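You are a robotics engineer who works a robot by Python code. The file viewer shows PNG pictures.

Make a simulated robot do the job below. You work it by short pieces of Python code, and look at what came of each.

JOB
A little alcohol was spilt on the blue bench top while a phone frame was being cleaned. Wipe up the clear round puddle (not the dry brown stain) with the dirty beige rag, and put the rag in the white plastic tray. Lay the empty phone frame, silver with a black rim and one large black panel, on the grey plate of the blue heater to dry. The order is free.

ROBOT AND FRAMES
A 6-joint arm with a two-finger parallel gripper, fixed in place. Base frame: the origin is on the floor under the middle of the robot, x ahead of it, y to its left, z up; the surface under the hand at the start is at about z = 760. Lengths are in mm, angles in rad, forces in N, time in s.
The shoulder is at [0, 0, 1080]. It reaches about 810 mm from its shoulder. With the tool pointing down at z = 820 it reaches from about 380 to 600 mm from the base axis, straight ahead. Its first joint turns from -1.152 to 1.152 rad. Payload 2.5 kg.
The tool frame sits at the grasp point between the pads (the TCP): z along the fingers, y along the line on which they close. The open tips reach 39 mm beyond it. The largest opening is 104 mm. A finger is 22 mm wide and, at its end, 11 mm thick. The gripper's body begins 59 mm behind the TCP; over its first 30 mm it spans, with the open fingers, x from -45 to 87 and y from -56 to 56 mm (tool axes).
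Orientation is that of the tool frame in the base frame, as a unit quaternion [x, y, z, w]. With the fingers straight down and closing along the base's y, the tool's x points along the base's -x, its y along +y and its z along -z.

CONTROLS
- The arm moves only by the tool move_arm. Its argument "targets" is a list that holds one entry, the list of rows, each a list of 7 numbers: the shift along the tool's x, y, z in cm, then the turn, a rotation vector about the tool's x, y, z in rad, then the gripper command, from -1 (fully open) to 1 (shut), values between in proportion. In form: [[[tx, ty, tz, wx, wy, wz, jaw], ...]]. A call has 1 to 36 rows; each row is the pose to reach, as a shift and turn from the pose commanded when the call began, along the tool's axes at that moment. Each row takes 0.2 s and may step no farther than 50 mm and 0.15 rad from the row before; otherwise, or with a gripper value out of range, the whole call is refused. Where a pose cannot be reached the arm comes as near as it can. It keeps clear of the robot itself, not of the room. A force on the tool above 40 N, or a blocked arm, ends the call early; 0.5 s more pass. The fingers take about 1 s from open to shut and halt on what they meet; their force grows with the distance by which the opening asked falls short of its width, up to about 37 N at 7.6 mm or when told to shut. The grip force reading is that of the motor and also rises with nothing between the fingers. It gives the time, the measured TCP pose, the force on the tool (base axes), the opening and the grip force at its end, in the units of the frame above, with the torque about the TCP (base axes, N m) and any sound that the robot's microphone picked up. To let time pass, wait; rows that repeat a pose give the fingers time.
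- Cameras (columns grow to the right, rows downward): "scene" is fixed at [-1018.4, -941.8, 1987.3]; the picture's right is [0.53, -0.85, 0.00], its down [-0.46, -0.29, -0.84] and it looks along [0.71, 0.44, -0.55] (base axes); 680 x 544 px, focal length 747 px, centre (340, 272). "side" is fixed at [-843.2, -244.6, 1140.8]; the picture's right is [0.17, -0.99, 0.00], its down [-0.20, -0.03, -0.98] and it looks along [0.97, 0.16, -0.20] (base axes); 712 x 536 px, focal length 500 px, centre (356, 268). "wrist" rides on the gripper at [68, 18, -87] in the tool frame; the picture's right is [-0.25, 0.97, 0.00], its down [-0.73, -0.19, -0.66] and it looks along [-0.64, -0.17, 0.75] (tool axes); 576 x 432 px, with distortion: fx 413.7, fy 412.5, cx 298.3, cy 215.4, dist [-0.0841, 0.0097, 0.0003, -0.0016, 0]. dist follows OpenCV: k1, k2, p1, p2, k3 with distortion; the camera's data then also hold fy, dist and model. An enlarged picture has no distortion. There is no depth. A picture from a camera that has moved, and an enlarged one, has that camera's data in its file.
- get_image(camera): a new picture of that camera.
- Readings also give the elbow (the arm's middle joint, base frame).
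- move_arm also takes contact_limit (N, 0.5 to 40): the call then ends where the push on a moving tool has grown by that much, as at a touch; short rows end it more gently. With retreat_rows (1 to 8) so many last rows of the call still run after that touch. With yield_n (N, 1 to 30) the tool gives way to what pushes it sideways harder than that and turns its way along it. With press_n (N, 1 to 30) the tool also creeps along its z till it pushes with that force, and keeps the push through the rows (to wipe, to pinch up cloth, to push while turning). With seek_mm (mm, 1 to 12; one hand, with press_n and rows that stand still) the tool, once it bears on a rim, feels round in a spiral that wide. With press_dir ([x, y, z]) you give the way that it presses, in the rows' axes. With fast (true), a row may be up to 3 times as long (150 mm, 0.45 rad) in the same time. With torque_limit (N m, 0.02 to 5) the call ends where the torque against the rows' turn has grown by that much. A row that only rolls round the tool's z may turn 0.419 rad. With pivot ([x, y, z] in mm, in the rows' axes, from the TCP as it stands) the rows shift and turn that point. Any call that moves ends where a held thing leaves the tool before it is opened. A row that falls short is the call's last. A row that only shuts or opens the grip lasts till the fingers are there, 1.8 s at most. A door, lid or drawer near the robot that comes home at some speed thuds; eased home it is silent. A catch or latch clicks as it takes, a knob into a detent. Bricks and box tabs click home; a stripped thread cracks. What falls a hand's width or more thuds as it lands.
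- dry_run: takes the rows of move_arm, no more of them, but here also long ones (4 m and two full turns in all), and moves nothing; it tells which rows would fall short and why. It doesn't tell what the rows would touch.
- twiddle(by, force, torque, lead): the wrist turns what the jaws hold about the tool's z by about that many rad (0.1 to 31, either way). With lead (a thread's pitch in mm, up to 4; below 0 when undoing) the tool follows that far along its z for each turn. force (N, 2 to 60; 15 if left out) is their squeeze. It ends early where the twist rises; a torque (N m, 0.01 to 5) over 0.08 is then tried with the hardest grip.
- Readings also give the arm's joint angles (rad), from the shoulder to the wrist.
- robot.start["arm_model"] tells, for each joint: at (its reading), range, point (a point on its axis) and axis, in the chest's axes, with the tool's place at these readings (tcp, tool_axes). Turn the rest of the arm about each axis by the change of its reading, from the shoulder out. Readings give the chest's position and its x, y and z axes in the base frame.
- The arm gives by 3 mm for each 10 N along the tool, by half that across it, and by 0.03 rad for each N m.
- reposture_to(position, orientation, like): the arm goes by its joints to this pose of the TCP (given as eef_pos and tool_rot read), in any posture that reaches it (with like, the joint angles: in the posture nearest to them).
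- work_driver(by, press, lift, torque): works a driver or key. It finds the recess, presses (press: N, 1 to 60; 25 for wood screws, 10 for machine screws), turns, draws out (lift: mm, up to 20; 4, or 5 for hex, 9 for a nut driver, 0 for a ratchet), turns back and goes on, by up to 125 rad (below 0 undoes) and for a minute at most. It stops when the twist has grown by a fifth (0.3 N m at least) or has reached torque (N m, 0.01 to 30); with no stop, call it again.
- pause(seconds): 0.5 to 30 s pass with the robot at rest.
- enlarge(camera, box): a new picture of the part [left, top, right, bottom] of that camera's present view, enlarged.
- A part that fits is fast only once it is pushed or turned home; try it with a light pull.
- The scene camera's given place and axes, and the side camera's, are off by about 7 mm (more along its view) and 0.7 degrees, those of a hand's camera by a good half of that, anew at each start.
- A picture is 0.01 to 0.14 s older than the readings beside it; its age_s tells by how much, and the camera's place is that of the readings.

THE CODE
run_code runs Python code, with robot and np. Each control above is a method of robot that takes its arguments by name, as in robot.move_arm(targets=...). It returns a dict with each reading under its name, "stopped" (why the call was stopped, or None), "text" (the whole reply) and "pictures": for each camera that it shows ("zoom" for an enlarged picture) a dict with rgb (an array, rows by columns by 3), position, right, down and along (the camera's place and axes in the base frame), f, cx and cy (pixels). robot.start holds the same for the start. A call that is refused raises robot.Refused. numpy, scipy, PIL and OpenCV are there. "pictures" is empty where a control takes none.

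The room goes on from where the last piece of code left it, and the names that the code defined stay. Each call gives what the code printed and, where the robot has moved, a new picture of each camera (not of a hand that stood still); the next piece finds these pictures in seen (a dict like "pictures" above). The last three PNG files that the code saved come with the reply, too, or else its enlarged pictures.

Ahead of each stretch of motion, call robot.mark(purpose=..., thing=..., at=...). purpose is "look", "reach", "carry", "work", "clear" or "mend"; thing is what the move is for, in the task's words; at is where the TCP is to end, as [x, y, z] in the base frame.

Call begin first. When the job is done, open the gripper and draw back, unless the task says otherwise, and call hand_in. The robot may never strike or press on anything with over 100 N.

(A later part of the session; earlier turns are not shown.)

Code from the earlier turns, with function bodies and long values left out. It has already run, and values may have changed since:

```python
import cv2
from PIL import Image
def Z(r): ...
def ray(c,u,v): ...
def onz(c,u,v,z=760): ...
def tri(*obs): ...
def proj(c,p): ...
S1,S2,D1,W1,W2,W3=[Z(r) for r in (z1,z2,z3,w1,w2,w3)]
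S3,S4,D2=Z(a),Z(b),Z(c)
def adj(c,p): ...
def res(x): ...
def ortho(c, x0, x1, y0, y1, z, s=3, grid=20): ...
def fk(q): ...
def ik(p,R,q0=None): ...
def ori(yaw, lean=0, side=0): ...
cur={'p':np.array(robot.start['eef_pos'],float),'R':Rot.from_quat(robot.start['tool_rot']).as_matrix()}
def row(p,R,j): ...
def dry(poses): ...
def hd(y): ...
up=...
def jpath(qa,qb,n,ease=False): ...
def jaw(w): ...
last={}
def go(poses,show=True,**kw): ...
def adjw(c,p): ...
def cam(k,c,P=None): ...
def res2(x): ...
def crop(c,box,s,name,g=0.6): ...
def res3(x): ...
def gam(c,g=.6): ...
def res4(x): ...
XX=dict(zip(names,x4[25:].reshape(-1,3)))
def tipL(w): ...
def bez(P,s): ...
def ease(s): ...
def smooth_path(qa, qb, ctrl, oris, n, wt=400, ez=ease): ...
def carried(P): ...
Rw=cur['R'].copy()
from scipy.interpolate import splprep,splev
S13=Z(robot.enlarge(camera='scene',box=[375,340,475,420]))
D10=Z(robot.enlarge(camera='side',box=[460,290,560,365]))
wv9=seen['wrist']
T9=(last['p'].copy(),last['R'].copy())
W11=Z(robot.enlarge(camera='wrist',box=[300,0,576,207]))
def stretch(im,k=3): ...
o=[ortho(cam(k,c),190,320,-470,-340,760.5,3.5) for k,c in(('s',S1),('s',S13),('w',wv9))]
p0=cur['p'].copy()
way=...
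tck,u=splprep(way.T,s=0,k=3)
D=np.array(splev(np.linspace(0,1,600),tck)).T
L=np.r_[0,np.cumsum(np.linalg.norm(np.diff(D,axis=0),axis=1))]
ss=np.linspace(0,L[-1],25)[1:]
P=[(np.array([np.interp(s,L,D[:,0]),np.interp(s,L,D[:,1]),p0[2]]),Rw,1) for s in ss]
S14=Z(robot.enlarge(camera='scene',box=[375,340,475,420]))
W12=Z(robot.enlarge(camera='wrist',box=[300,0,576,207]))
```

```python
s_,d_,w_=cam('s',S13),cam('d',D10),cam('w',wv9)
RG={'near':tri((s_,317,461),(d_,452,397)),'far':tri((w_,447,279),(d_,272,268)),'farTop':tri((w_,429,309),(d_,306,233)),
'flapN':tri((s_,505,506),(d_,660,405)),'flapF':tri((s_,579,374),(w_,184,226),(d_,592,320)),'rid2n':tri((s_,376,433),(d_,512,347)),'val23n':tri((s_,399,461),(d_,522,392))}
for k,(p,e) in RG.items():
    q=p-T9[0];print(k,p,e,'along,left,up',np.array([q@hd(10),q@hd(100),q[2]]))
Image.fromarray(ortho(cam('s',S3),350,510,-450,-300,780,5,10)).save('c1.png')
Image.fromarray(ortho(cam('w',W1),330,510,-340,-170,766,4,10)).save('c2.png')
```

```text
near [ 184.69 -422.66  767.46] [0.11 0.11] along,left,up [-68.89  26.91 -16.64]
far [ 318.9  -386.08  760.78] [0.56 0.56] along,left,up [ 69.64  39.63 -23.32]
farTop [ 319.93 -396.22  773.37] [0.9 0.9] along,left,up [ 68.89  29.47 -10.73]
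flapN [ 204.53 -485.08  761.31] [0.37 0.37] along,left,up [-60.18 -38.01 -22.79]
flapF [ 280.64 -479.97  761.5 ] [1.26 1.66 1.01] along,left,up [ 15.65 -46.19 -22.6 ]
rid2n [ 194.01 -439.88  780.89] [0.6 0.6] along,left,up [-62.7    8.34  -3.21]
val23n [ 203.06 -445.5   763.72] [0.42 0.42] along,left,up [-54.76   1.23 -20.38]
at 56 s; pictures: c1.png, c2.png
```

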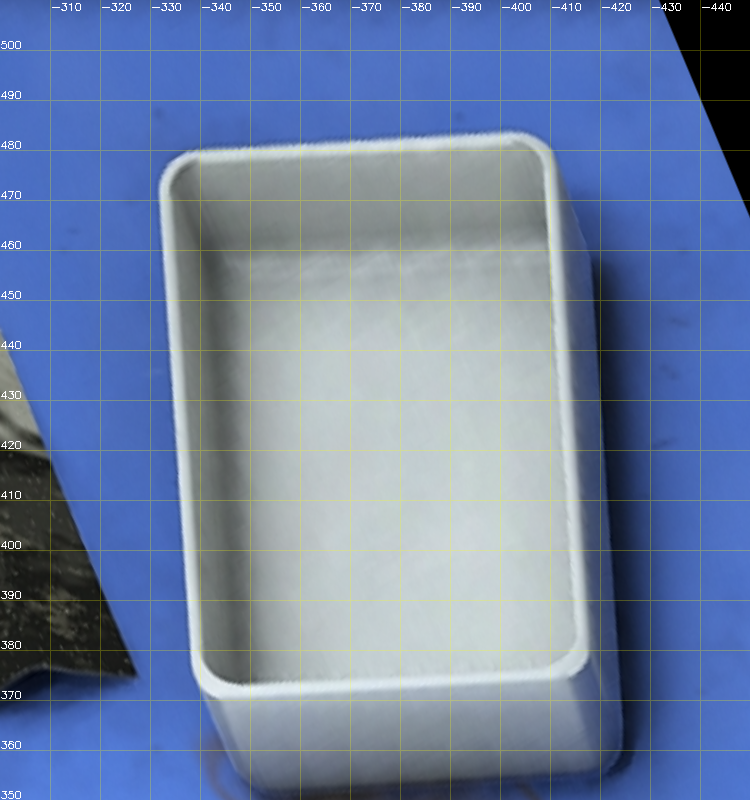

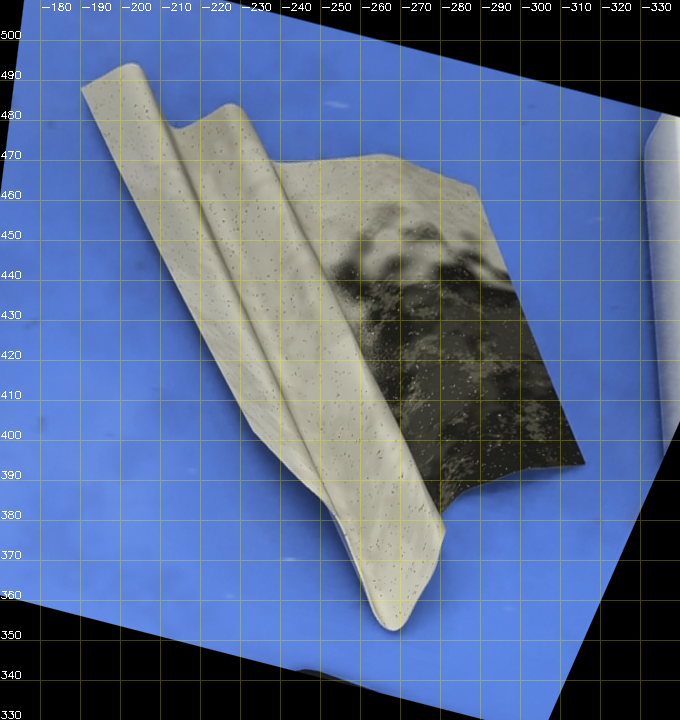

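```python
# strips of the rag: (left, near along, far along, unrolled s), relaxed, about the pinch
st=np.array([(22,-14,82,0),(12.5,-40,73,15),(9,-73,62,33),(-5.5,-61,55,51),(-15,-52,46,68),(-36,-53,30,91),(-55,-57,18,114)],float)
S=np.linspace(0,114,58);G=[]
for s in S:
    l,a,b=[np.interp(s,st[:,3],st[:,i]) for i in range(3)]
    G+=[(t,l) for t in np.arange(a,b,2)]
G=np.array(G);print(len(G)*4,G.mean(0))
for phi in(-35,-25,-15,-8,0,8,15,25,35):
    c,s=np.cos(np.radians(phi)),np.sin(np.radians(phi));H=G@np.array([[c,s],[-s,c]]);best=[]
    for dx in range(-10,30,2):
        for dy in range(-5,30,2):
            best.append((np.mean((abs(H[:,0]+dx)<53)&(abs(H[:,1]+dy)<38)).round(3),dx,dy))
    need=-53-H[:,0].min()
    print(phi,max(best),'near end in:',max(b for b in best if b[1]>=need-1))
```

```text
12052 [-1.01 -8.43]
-35 (np.float64(0.819), 4, 5) near end in: (np.float64(0.732), 26, 5)
-25 (np.float64(0.836), 4, 9) near end in: (np.float64(0.771), 22, 7)
-15 (np.float64(0.863), 6, 13) near end in: (np.float64(0.83), 16, 13)
-8 (np.float64(0.873), 6, 15) near end in: (np.float64(0.823), 18, 15)
0 (np.float64(0.871), 2, 17) near end in: (np.float64(0.795), 20, 17)
8 (np.float64(0.846), 0, 15) near end in: (np.float64(0.772), 20, 17)
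15 (np.float64(0.821), 2, 13) near end in: (np.float64(0.762), 18, 17)
25 (np.float64(0.79), 2, 7) near end in: (np.float64(0.739), 16, 11)
35 (np.float64(0.769), 6, 5) near end in: (np.float64(0.748), 10, 9)
at 56 s; pictures: none, as the robot has not moved
```

```python
cur['p'][2]=782.7
TC=np.array([427.3,-375,0]);TY=3.7
def tp(dx,dy,z): return TC+dx*hd(TY)+dy*hd(TY+90)+z*up
p0=cur['p'].copy();ph=tp(20,2,838)
robot.mark(purpose='carry',thing='dirty beige rag',at=[float(v) for v in tp(10,10,790)])
n=16
P=[(bez([p0,p0+[0,0,105],ph+[-45,-15,45],ph],ease(i/n)),ori(10-10*ease(i/n))) for i in range(1,n+1)]
t=dry(P);print(t)
if 'every row' in t:
    r=go([(p,R,1) for p,R in P])
    S15=Z(robot.enlarge(camera='scene',box=[375,340,475,420]))
    S16=Z(robot.enlarge(camera='scene',box=[395,285,505,373]))
    D11=Z(robot.enlarge(camera='side',box=[440,268,550,351]))
```

```text
every row is in reach
time: 59.5
eef_pos: [446.6, -370.6, 837.5]
tool_rot: [0.0, 1.0, -0.001, 0.0]
contact_force: [-0.1, 0.2, -0.6]
moment: [0.01, -0.01, 0.03]
grip_width: 3.2
finger_force: 36.6
joint angles: [0.693, 1.309, 0.0, 0.712, -0.374, 1.323, -1.063]
elbow: [251.5, -210.2, 1140.5]
joints allow a turn about the tool's z of: [4.014, -1.92]
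chest position: [-1.0, 0.3, 1080.1]
chest axes: [[1.0, 0.0, 0.0], [0.0, 1.0, 0.0], [0.0, 0.0, 1.0]]
err [-0.53  1.11 -0.5 ] [-0.11  0.   -0.  ]
at 60 s; pictures: scene, wrist, side, 104_zoom.png, 105_zoom.png, 106_zoom.png
```

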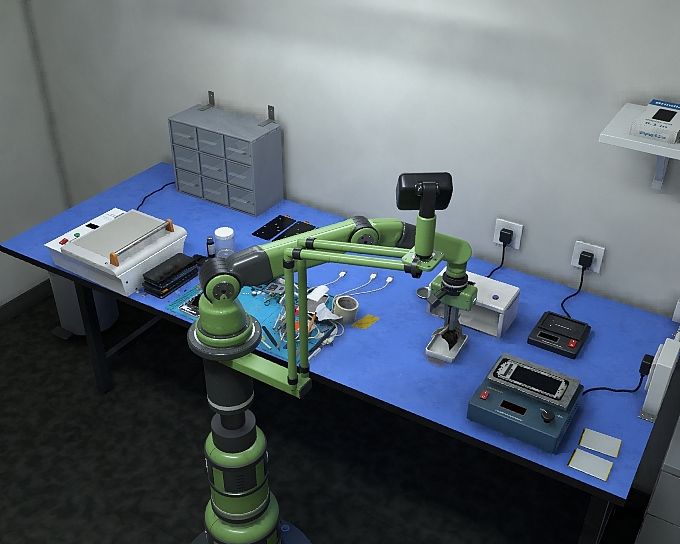

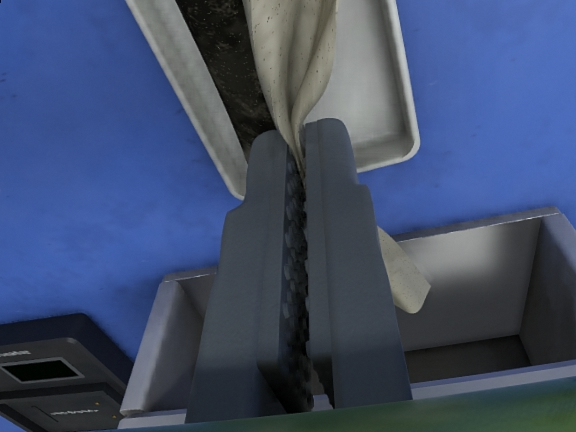

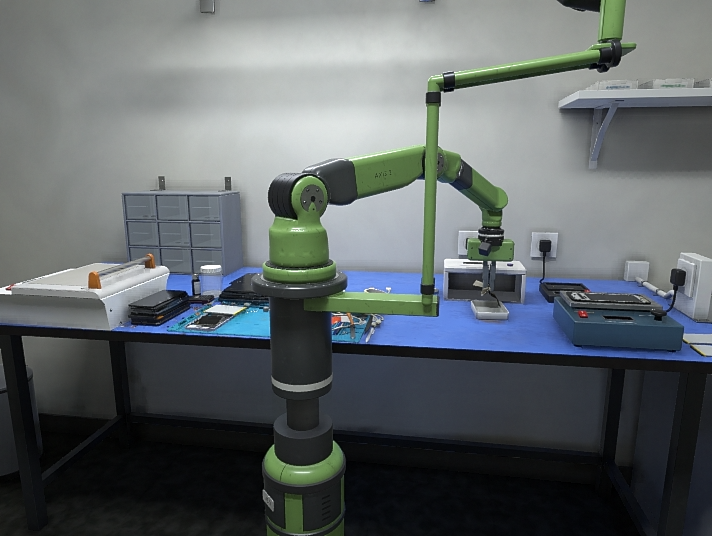

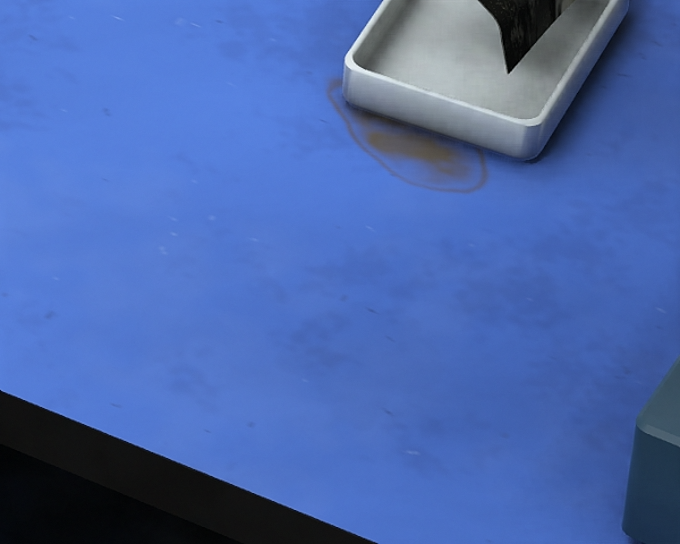

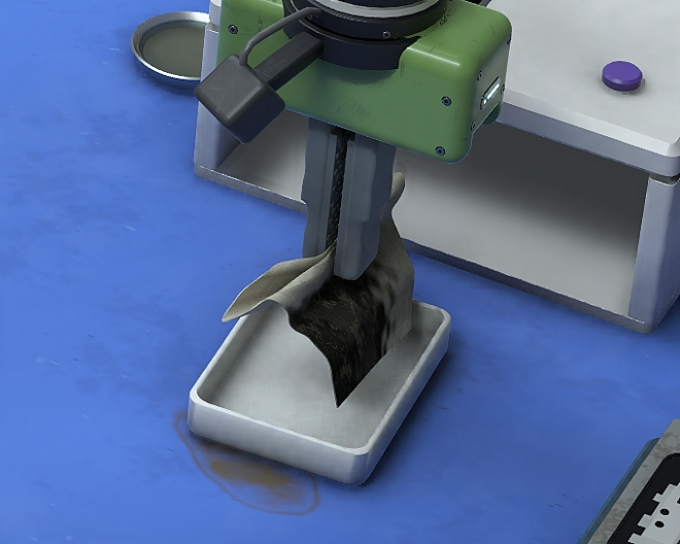

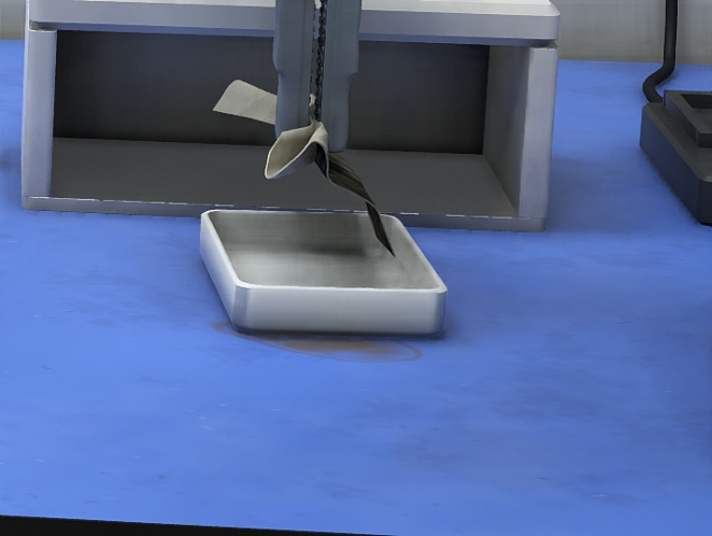

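```python
s_,d_=cam('s',S16),cam('d',D11)
def intray(p): q=p-TC;return np.array([q@hd(TY),q@hd(TY+90),q[2]])
print('near',intray(tri((s_,223,320),(d_,268,178))[0]),'flapN',intray(tri((s_,337,407),(d_,395,257))[0]))
P=[(tp(dx,dy,z),ori(y),1) for dx,dy,z,y in((20.5,1.5,833,0),(21,1,828,0),(21.5,0,823,0),(22,-1,818,0),(22,-2,813,0),(22,-2,808,0),(22,-2,803,0),(22,-2,798,0),(21,-1,794,-0.5),(20,0,792,-1))]
r=go(P,contact_limit=5)
S16=Z(robot.enlarge(camera='scene',box=[395,295,495,375]))
D11=Z(robot.enlarge(camera='side',box=[445,272,535,340]))
```

```text
near [-47.9   28.48 821.03] flapN [-40.99 -21.52 789.17]
time: 62.2
eef_pos: [447.4, -373.9, 790.6]
tool_rot: [0.01, 1.0, -0.001, 0.001]
contact_force: [-0.1, 0.9, 1.4]
moment: [-0.05, 0.0, 0.04]
grip_width: 3.2
finger_force: 36.6
joint angles: [0.696, 1.431, 0.0, 0.62, -0.358, 1.283, -1.033]
elbow: [255.7, -215.5, 1099.2]
joints allow a turn about the tool's z of: [4.014, -1.92]
chest position: [-1.0, 0.3, 1080.1]
chest axes: [[1.0, 0.0, 0.0], [0.0, 1.0, 0.0], [0.0, 0.0, 1.0]]
err [ 0.14 -0.19 -1.4 ] [-0.12 -0.11 -0.15]
at 62 s; pictures: scene, wrist, side, 109_zoom.png, 110_zoom.png
```

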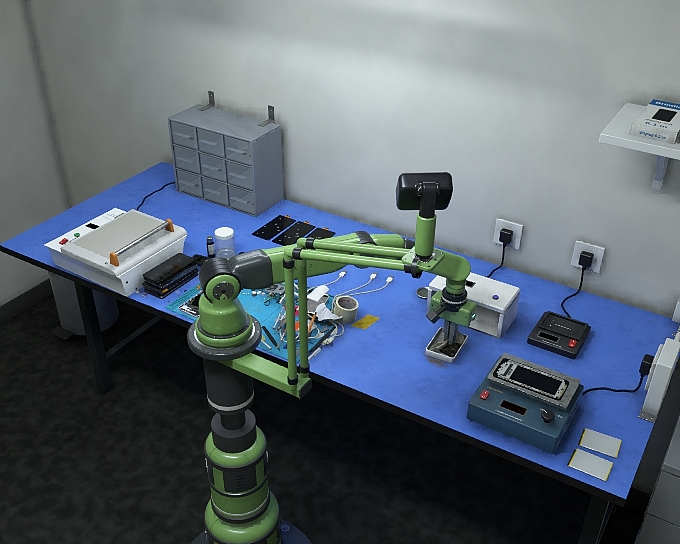

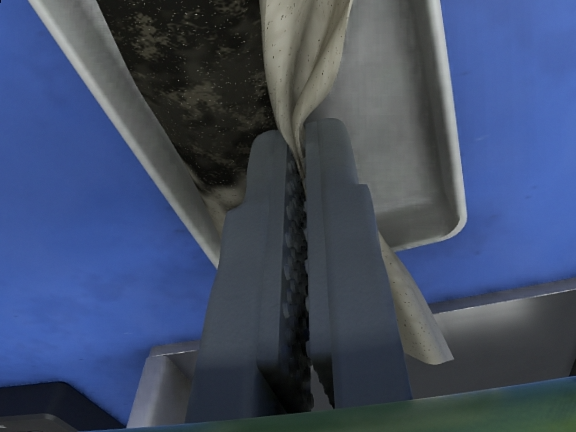

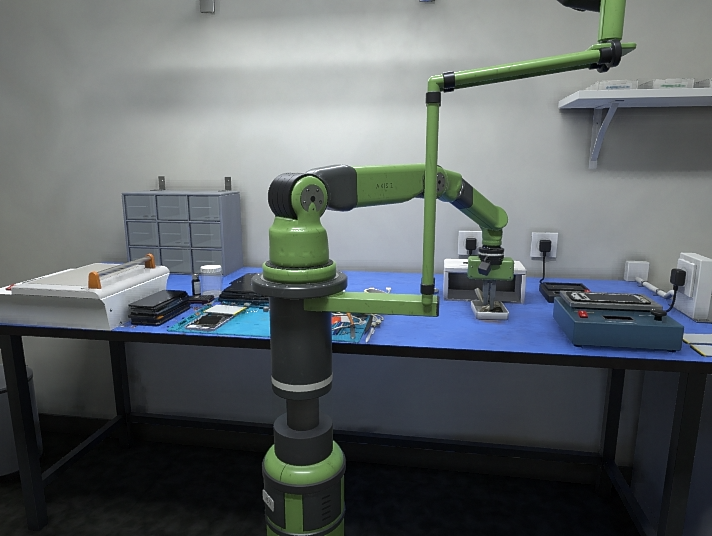

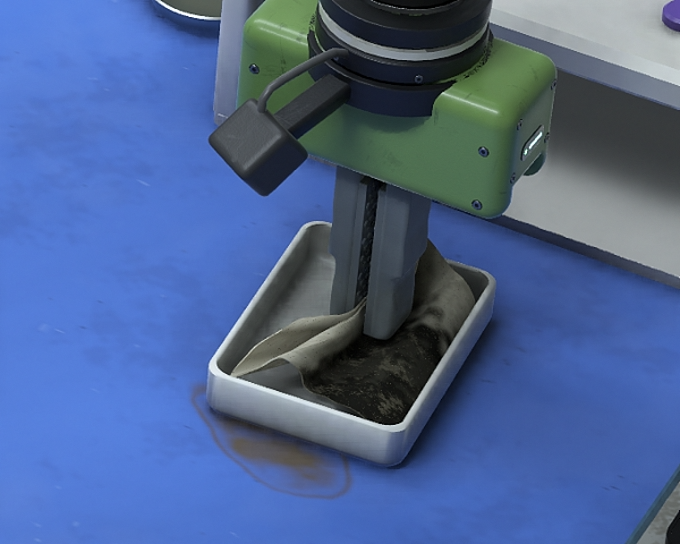

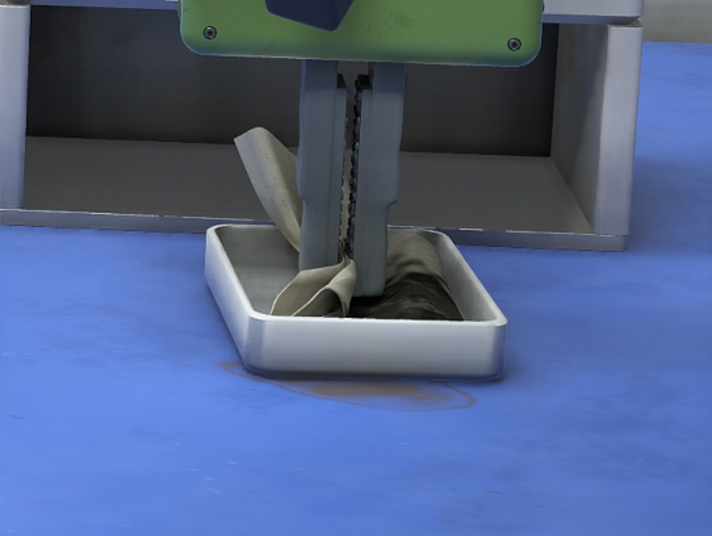

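```python
P=[(tp(dx,dy,z),ori(y),1) for dx,dy,z,y in((17,0,791,-1),(13,0,790,-1),(9,0,789.5,-1),(5,0,789,-1),(1,0,789,-1),(-2,0,789,-1))]
r=go(P,contact_limit=5)
S17=Z(robot.enlarge(camera='scene',box=[395,295,495,375]))
D12=Z(robot.enlarge(camera='side',box=[445,272,535,340]))
```

```text
time: 63.8
eef_pos: [424.6, -376.3, 787.3]
tool_rot: [0.01, 1.0, -0.001, 0.001]
contact_force: [-0.5, -0.3, 2.9]
moment: [0.04, -0.02, 0.05]
grip_width: 3.2
finger_force: 36.7
joint angles: [0.724, 1.349, 0.0, 0.817, -0.311, 1.14, -1.014]
elbow: [243.7, -214.1, 1127.2]
joints allow a turn about the tool's z of: [4.014, -1.92]
chest position: [-1.0, 0.3, 1080.1]
chest axes: [[1.0, 0.0, 0.0], [0.0, 1.0, 0.0], [0.0, 0.0, 1.0]]
err [-0.7  -1.17 -1.7 ] [-0.12 -0.11 -0.15]
at 64 s; pictures: scene, wrist, side, 113_zoom.png, 114_zoom.png
```

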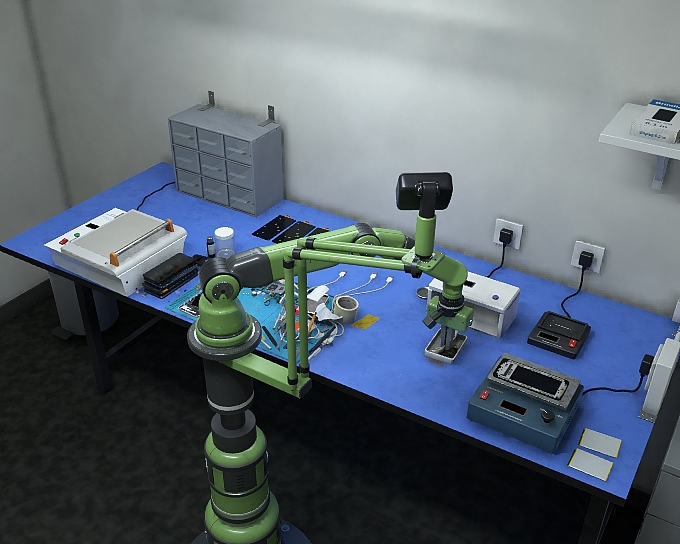

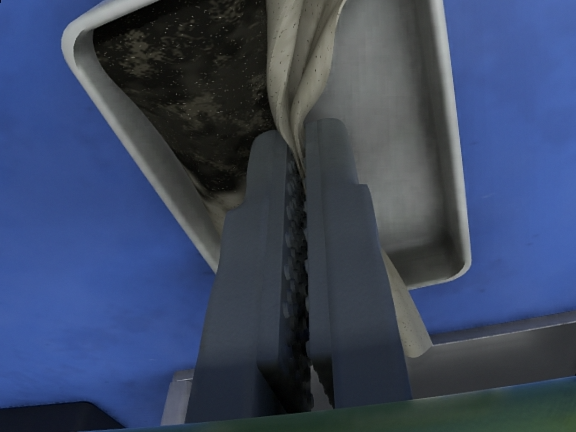

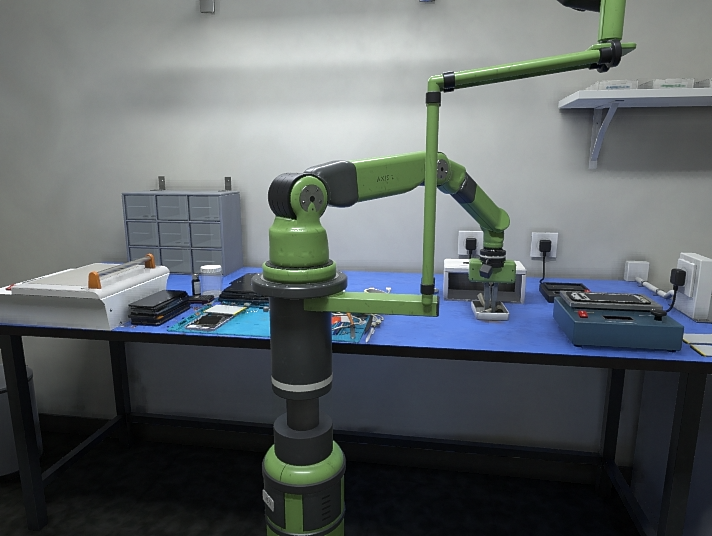

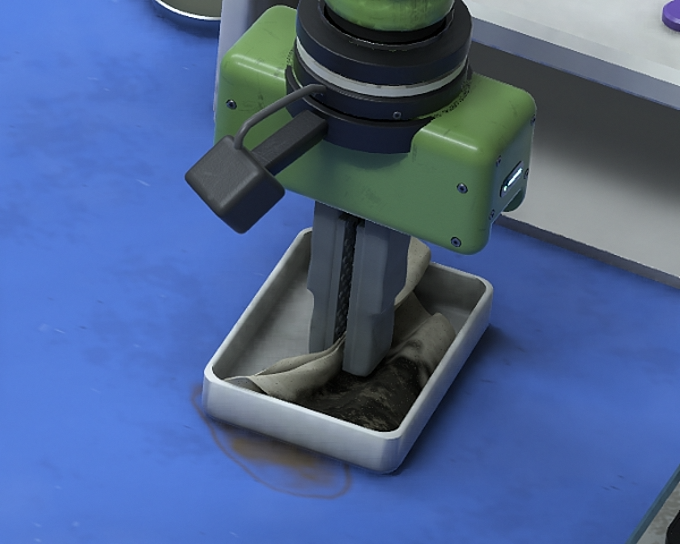

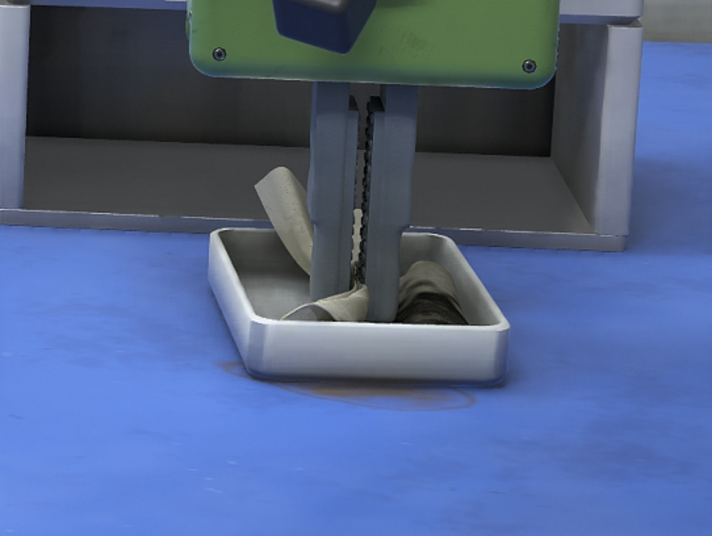

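```python
p0=cur['p'].copy();Rt=cur['R'].copy()
robot.mark(purpose='clear',thing='dirty beige rag',at=[float(v) for v in p0+[-12,0,70]])
r=go([(p0+[dx,0,z],Rt,jaw(w)) for dx,z,w in((0,2,12),(0,4.5,22),(0,7,30),(0,12,32),(0,21,32),(0,33,32),(-2,47,36),(-6,60,46),(-10,68,56),(-12,70,60))])
S18=Z(robot.enlarge(camera='scene',box=[395,295,495,375]))
D13=Z(robot.enlarge(camera='side',box=[445,272,535,340]))
```

```text
time: 66.2
eef_pos: [414.3, -375.5, 858.5]
tool_rot: [0.01, 1.0, 0.002, 0.0]
contact_force: [-0.7, 0.9, 0.0]
moment: [-0.01, 0.01, 0.01]
grip_width: 59.9
finger_force: 0.2
joint angles: [0.737, 1.164, 0.0, 0.96, -0.325, 1.194, -1.044]
elbow: [231.4, -211.0, 1185.1]
joints allow a turn about the tool's z of: [4.014, -1.92]
chest position: [-1.0, 0.3, 1080.1]
chest axes: [[1.0, 0.0, 0.0], [0.0, 1.0, 0.0], [0.0, 0.0, 1.0]]
err [ 1.   -0.37 -0.5 ] [ 0.23 -0.   -0.15]
at 66 s; pictures: scene, wrist, side, 117_zoom.png, 118_zoom.png
```

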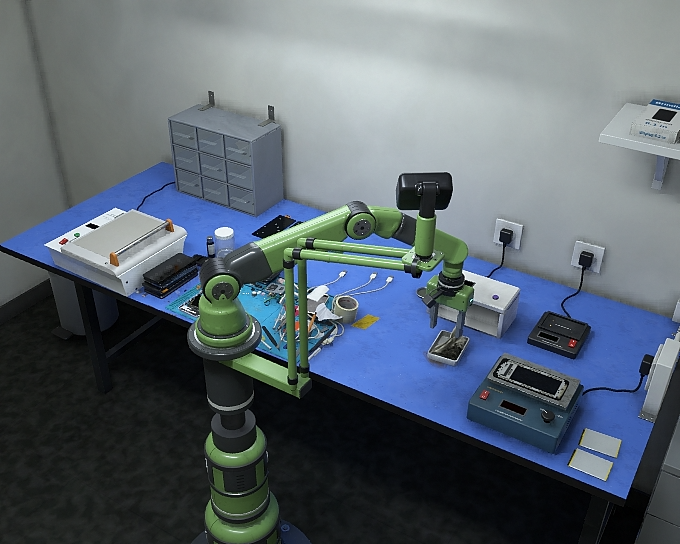

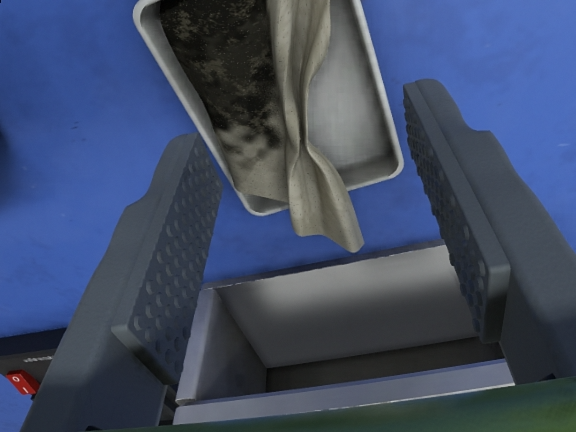

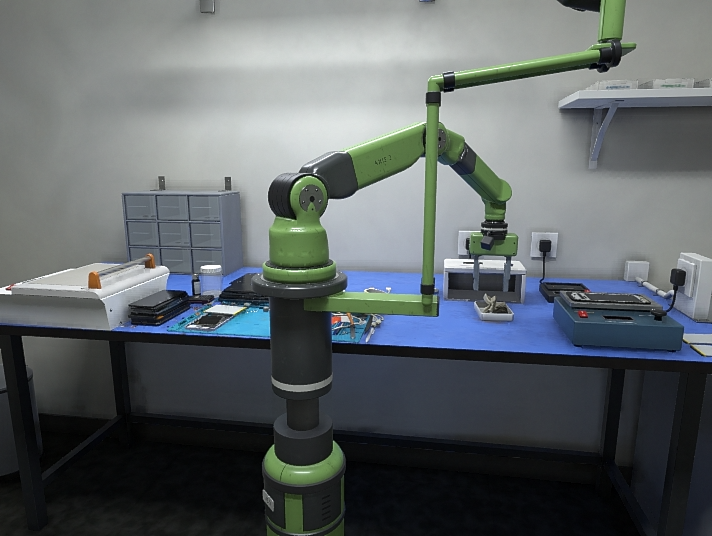

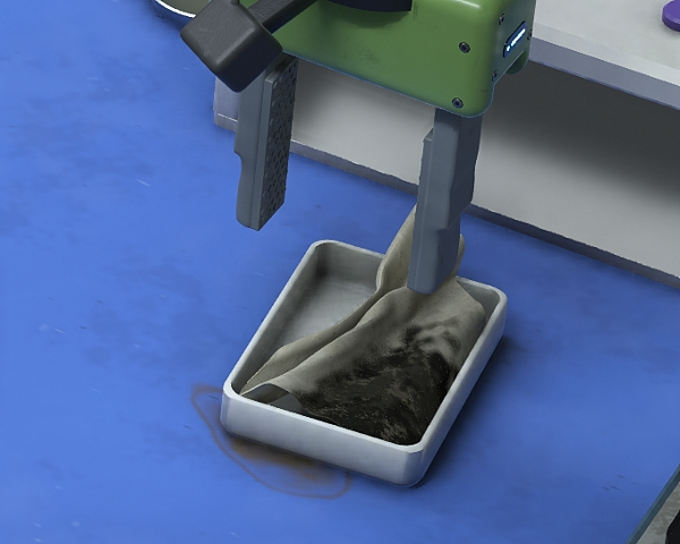

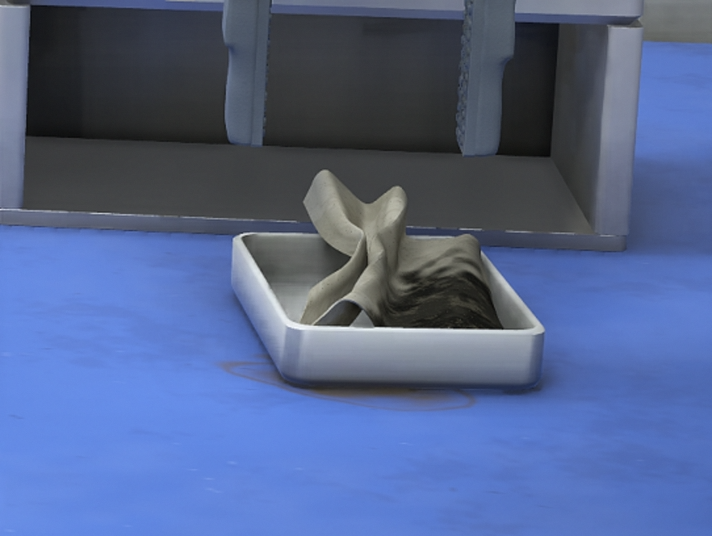

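```python
wv10=seen['wrist'];s_,d_,w_=cam('s',S18),cam('d',D13),cam('w',wv10)
for k,o in dict(tail=[(w_,365,243),(d_,304,203)],r1=[(w_,354,253),(d_,324,170)],val=[(w_,324,236),(d_,368,203)],r2=[(w_,298,236),(d_,399,186),(s_,463,237)],flapF=[(w_,237,190),(d_,472,236),(s_,486,310)],pinch=[(w_,304,148),(d_,362,232),(s_,380,292)]).items():
    print(k,tri(*o))
Cn=np.array([onz(s_,*uv,780) for uv in((224,386),(320,240),(506,293),(417,453))]);print(Cn,Cn.mean(0)-np.mean([XX[n] for n in('trFL','trBL','trBR','trFR')],0))
Image.fromarray(ortho(w_,350,540,-450,-320,783,5,10)).save('c1.png')
```

```text
tail (array([ 510.72, -366.83,  780.35]), array([0.15, 0.15]))
r1 (array([ 501.75, -372.42,  794.68]), array([0.15, 0.15]))
val (array([ 494.83, -386.39,  785.4 ]), array([0.33, 0.33]))
r2 (array([ 480.62, -395.47,  795.55]), array([1.16, 0.48, 0.94]))
flapF (array([ 453.67, -417.1 ,  786.42]), array([0.94, 1.06, 0.51]))
pinch (array([ 437.55, -380.27,  790.63]), array([1.27, 1.19, 0.55]))
[[ 366.21 -349.6   780.  ]
 [ 467.54 -341.72  780.  ]
 [ 474.71 -416.97  780.  ]
 [ 368.41 -427.45  780.  ]] [-8.34 -9.08  0.18]
at 66 s; pictures: c1.png
```

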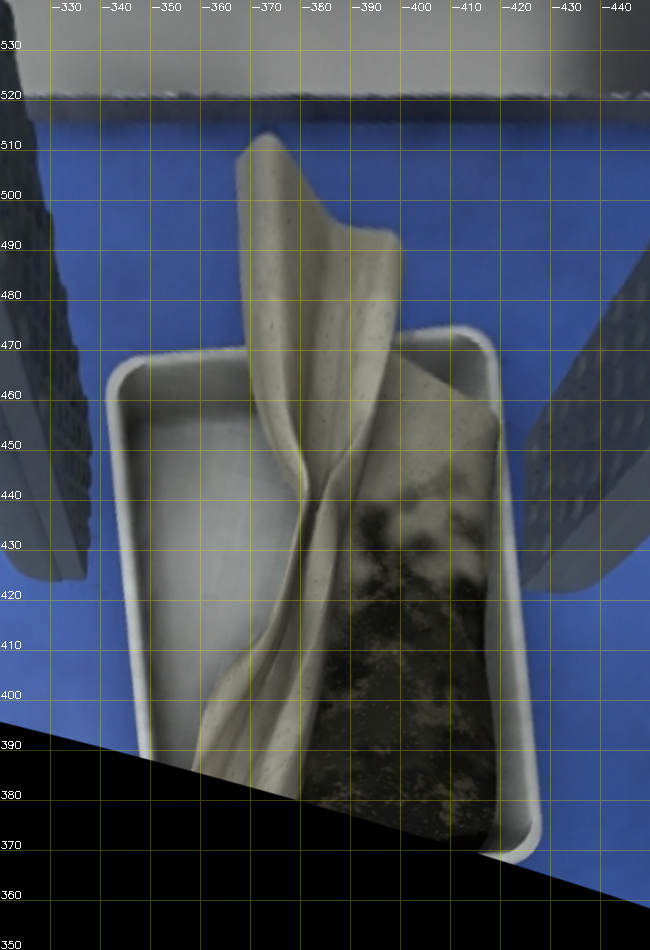

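```python
p0=cur['p'].copy();pe=np.array([350,-290,975.])
robot.mark(purpose='clear',thing='dirty beige rag',at=[float(v) for v in pe])
n=10
P=[(bez([p0,p0+[-12,12,65],pe],ease(i/n)),Rt) for i in range(1,n+1)]
t=dry(P);print(t)
if 'every row' in t:
    r=go([(p,R,jaw(min(104,60+8*(i+1)))) for i,(p,R) in enumerate(P)])
    a=robot.enlarge(camera='scene',box=[385,305,510,405])
    b=robot.enlarge(camera='scene',box=[440,300,630,452])
    c=robot.enlarge(camera='side',box=[460,240,700,420])
```

```text
every row is in reach
time: 68.7
eef_pos: [347.5, -288.8, 972.7]
tool_rot: [0.01, 1.0, 0.001, 0.001]
contact_force: [-0.2, -0.1, -0.1]
moment: [0.02, -0.02, 0.01]
grip_width: 104.1
finger_force: 0.0
joint angles: [0.695, 0.651, 0.0, 1.583, -0.281, 1.058, -0.96]
elbow: [171.1, -142.5, 1324.9]
joints allow a turn about the tool's z of: [3.84, -1.92]
chest position: [-1.0, 0.3, 1080.1]
chest axes: [[1.0, 0.0, 0.0], [0.0, 1.0, 0.0], [0.0, 0.0, 1.0]]
err [-2.5  1.2 -2.3] [ 0.11 -0.12 -0.15]
at 69 s; pictures: scene, wrist, side, 122_zoom.png, 123_zoom.png, 124_zoom.png
```

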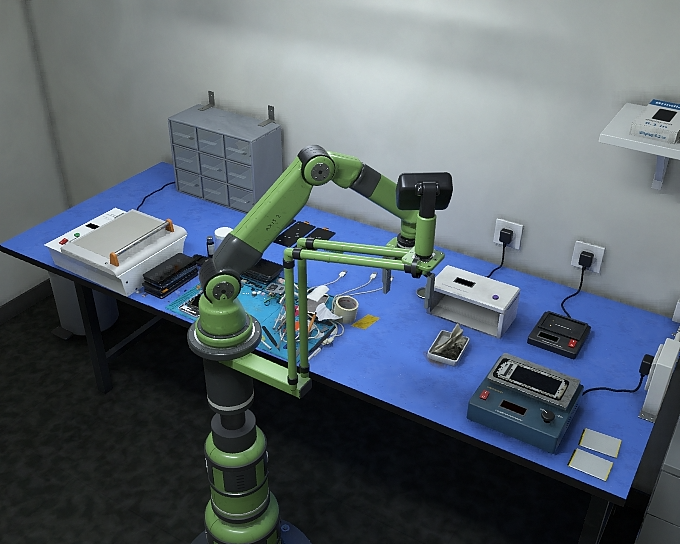

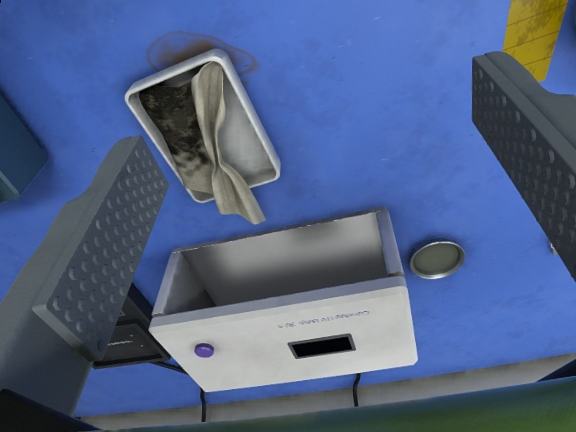

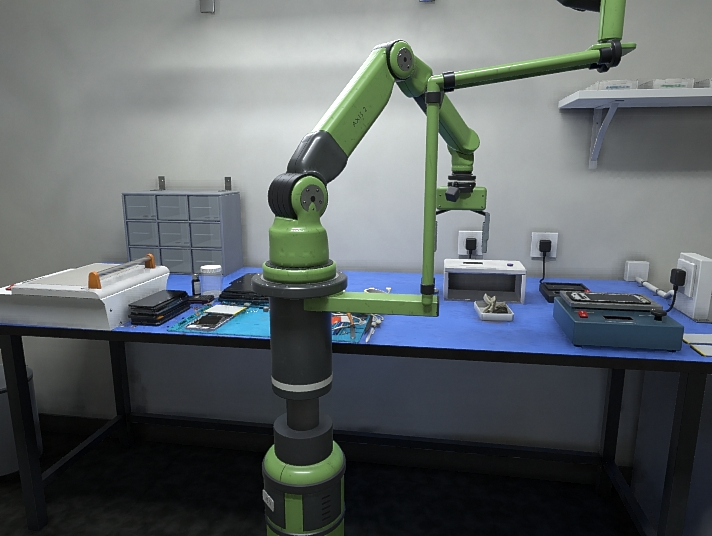

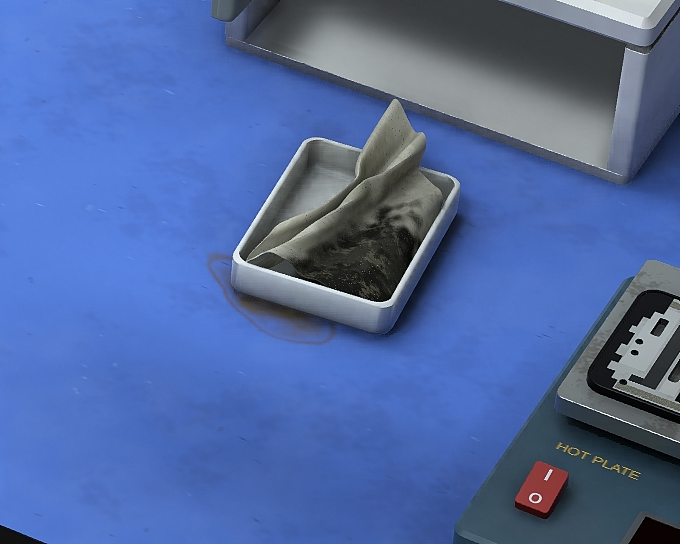

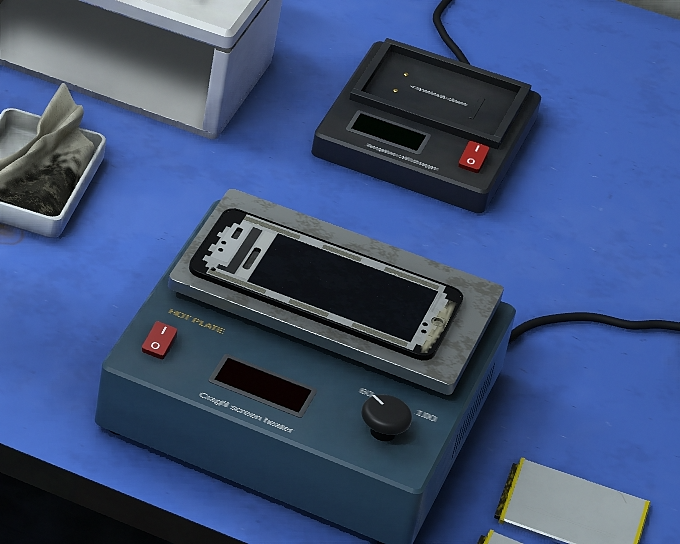

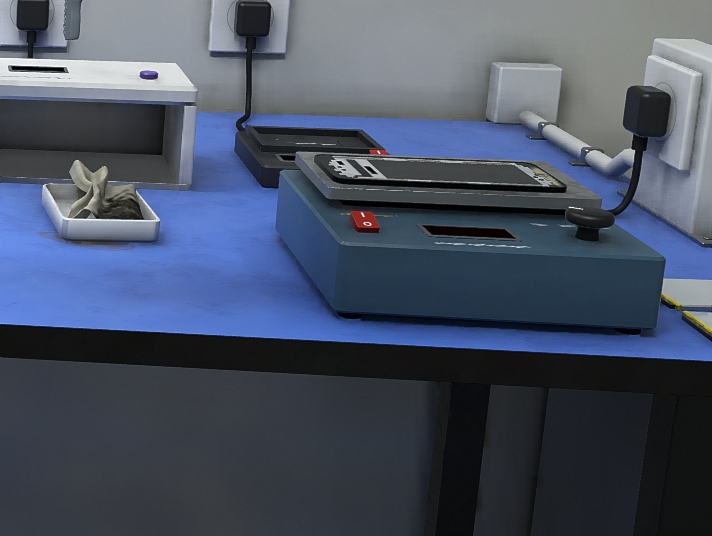

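Request:
hand_in()

```text
Handed in.
```

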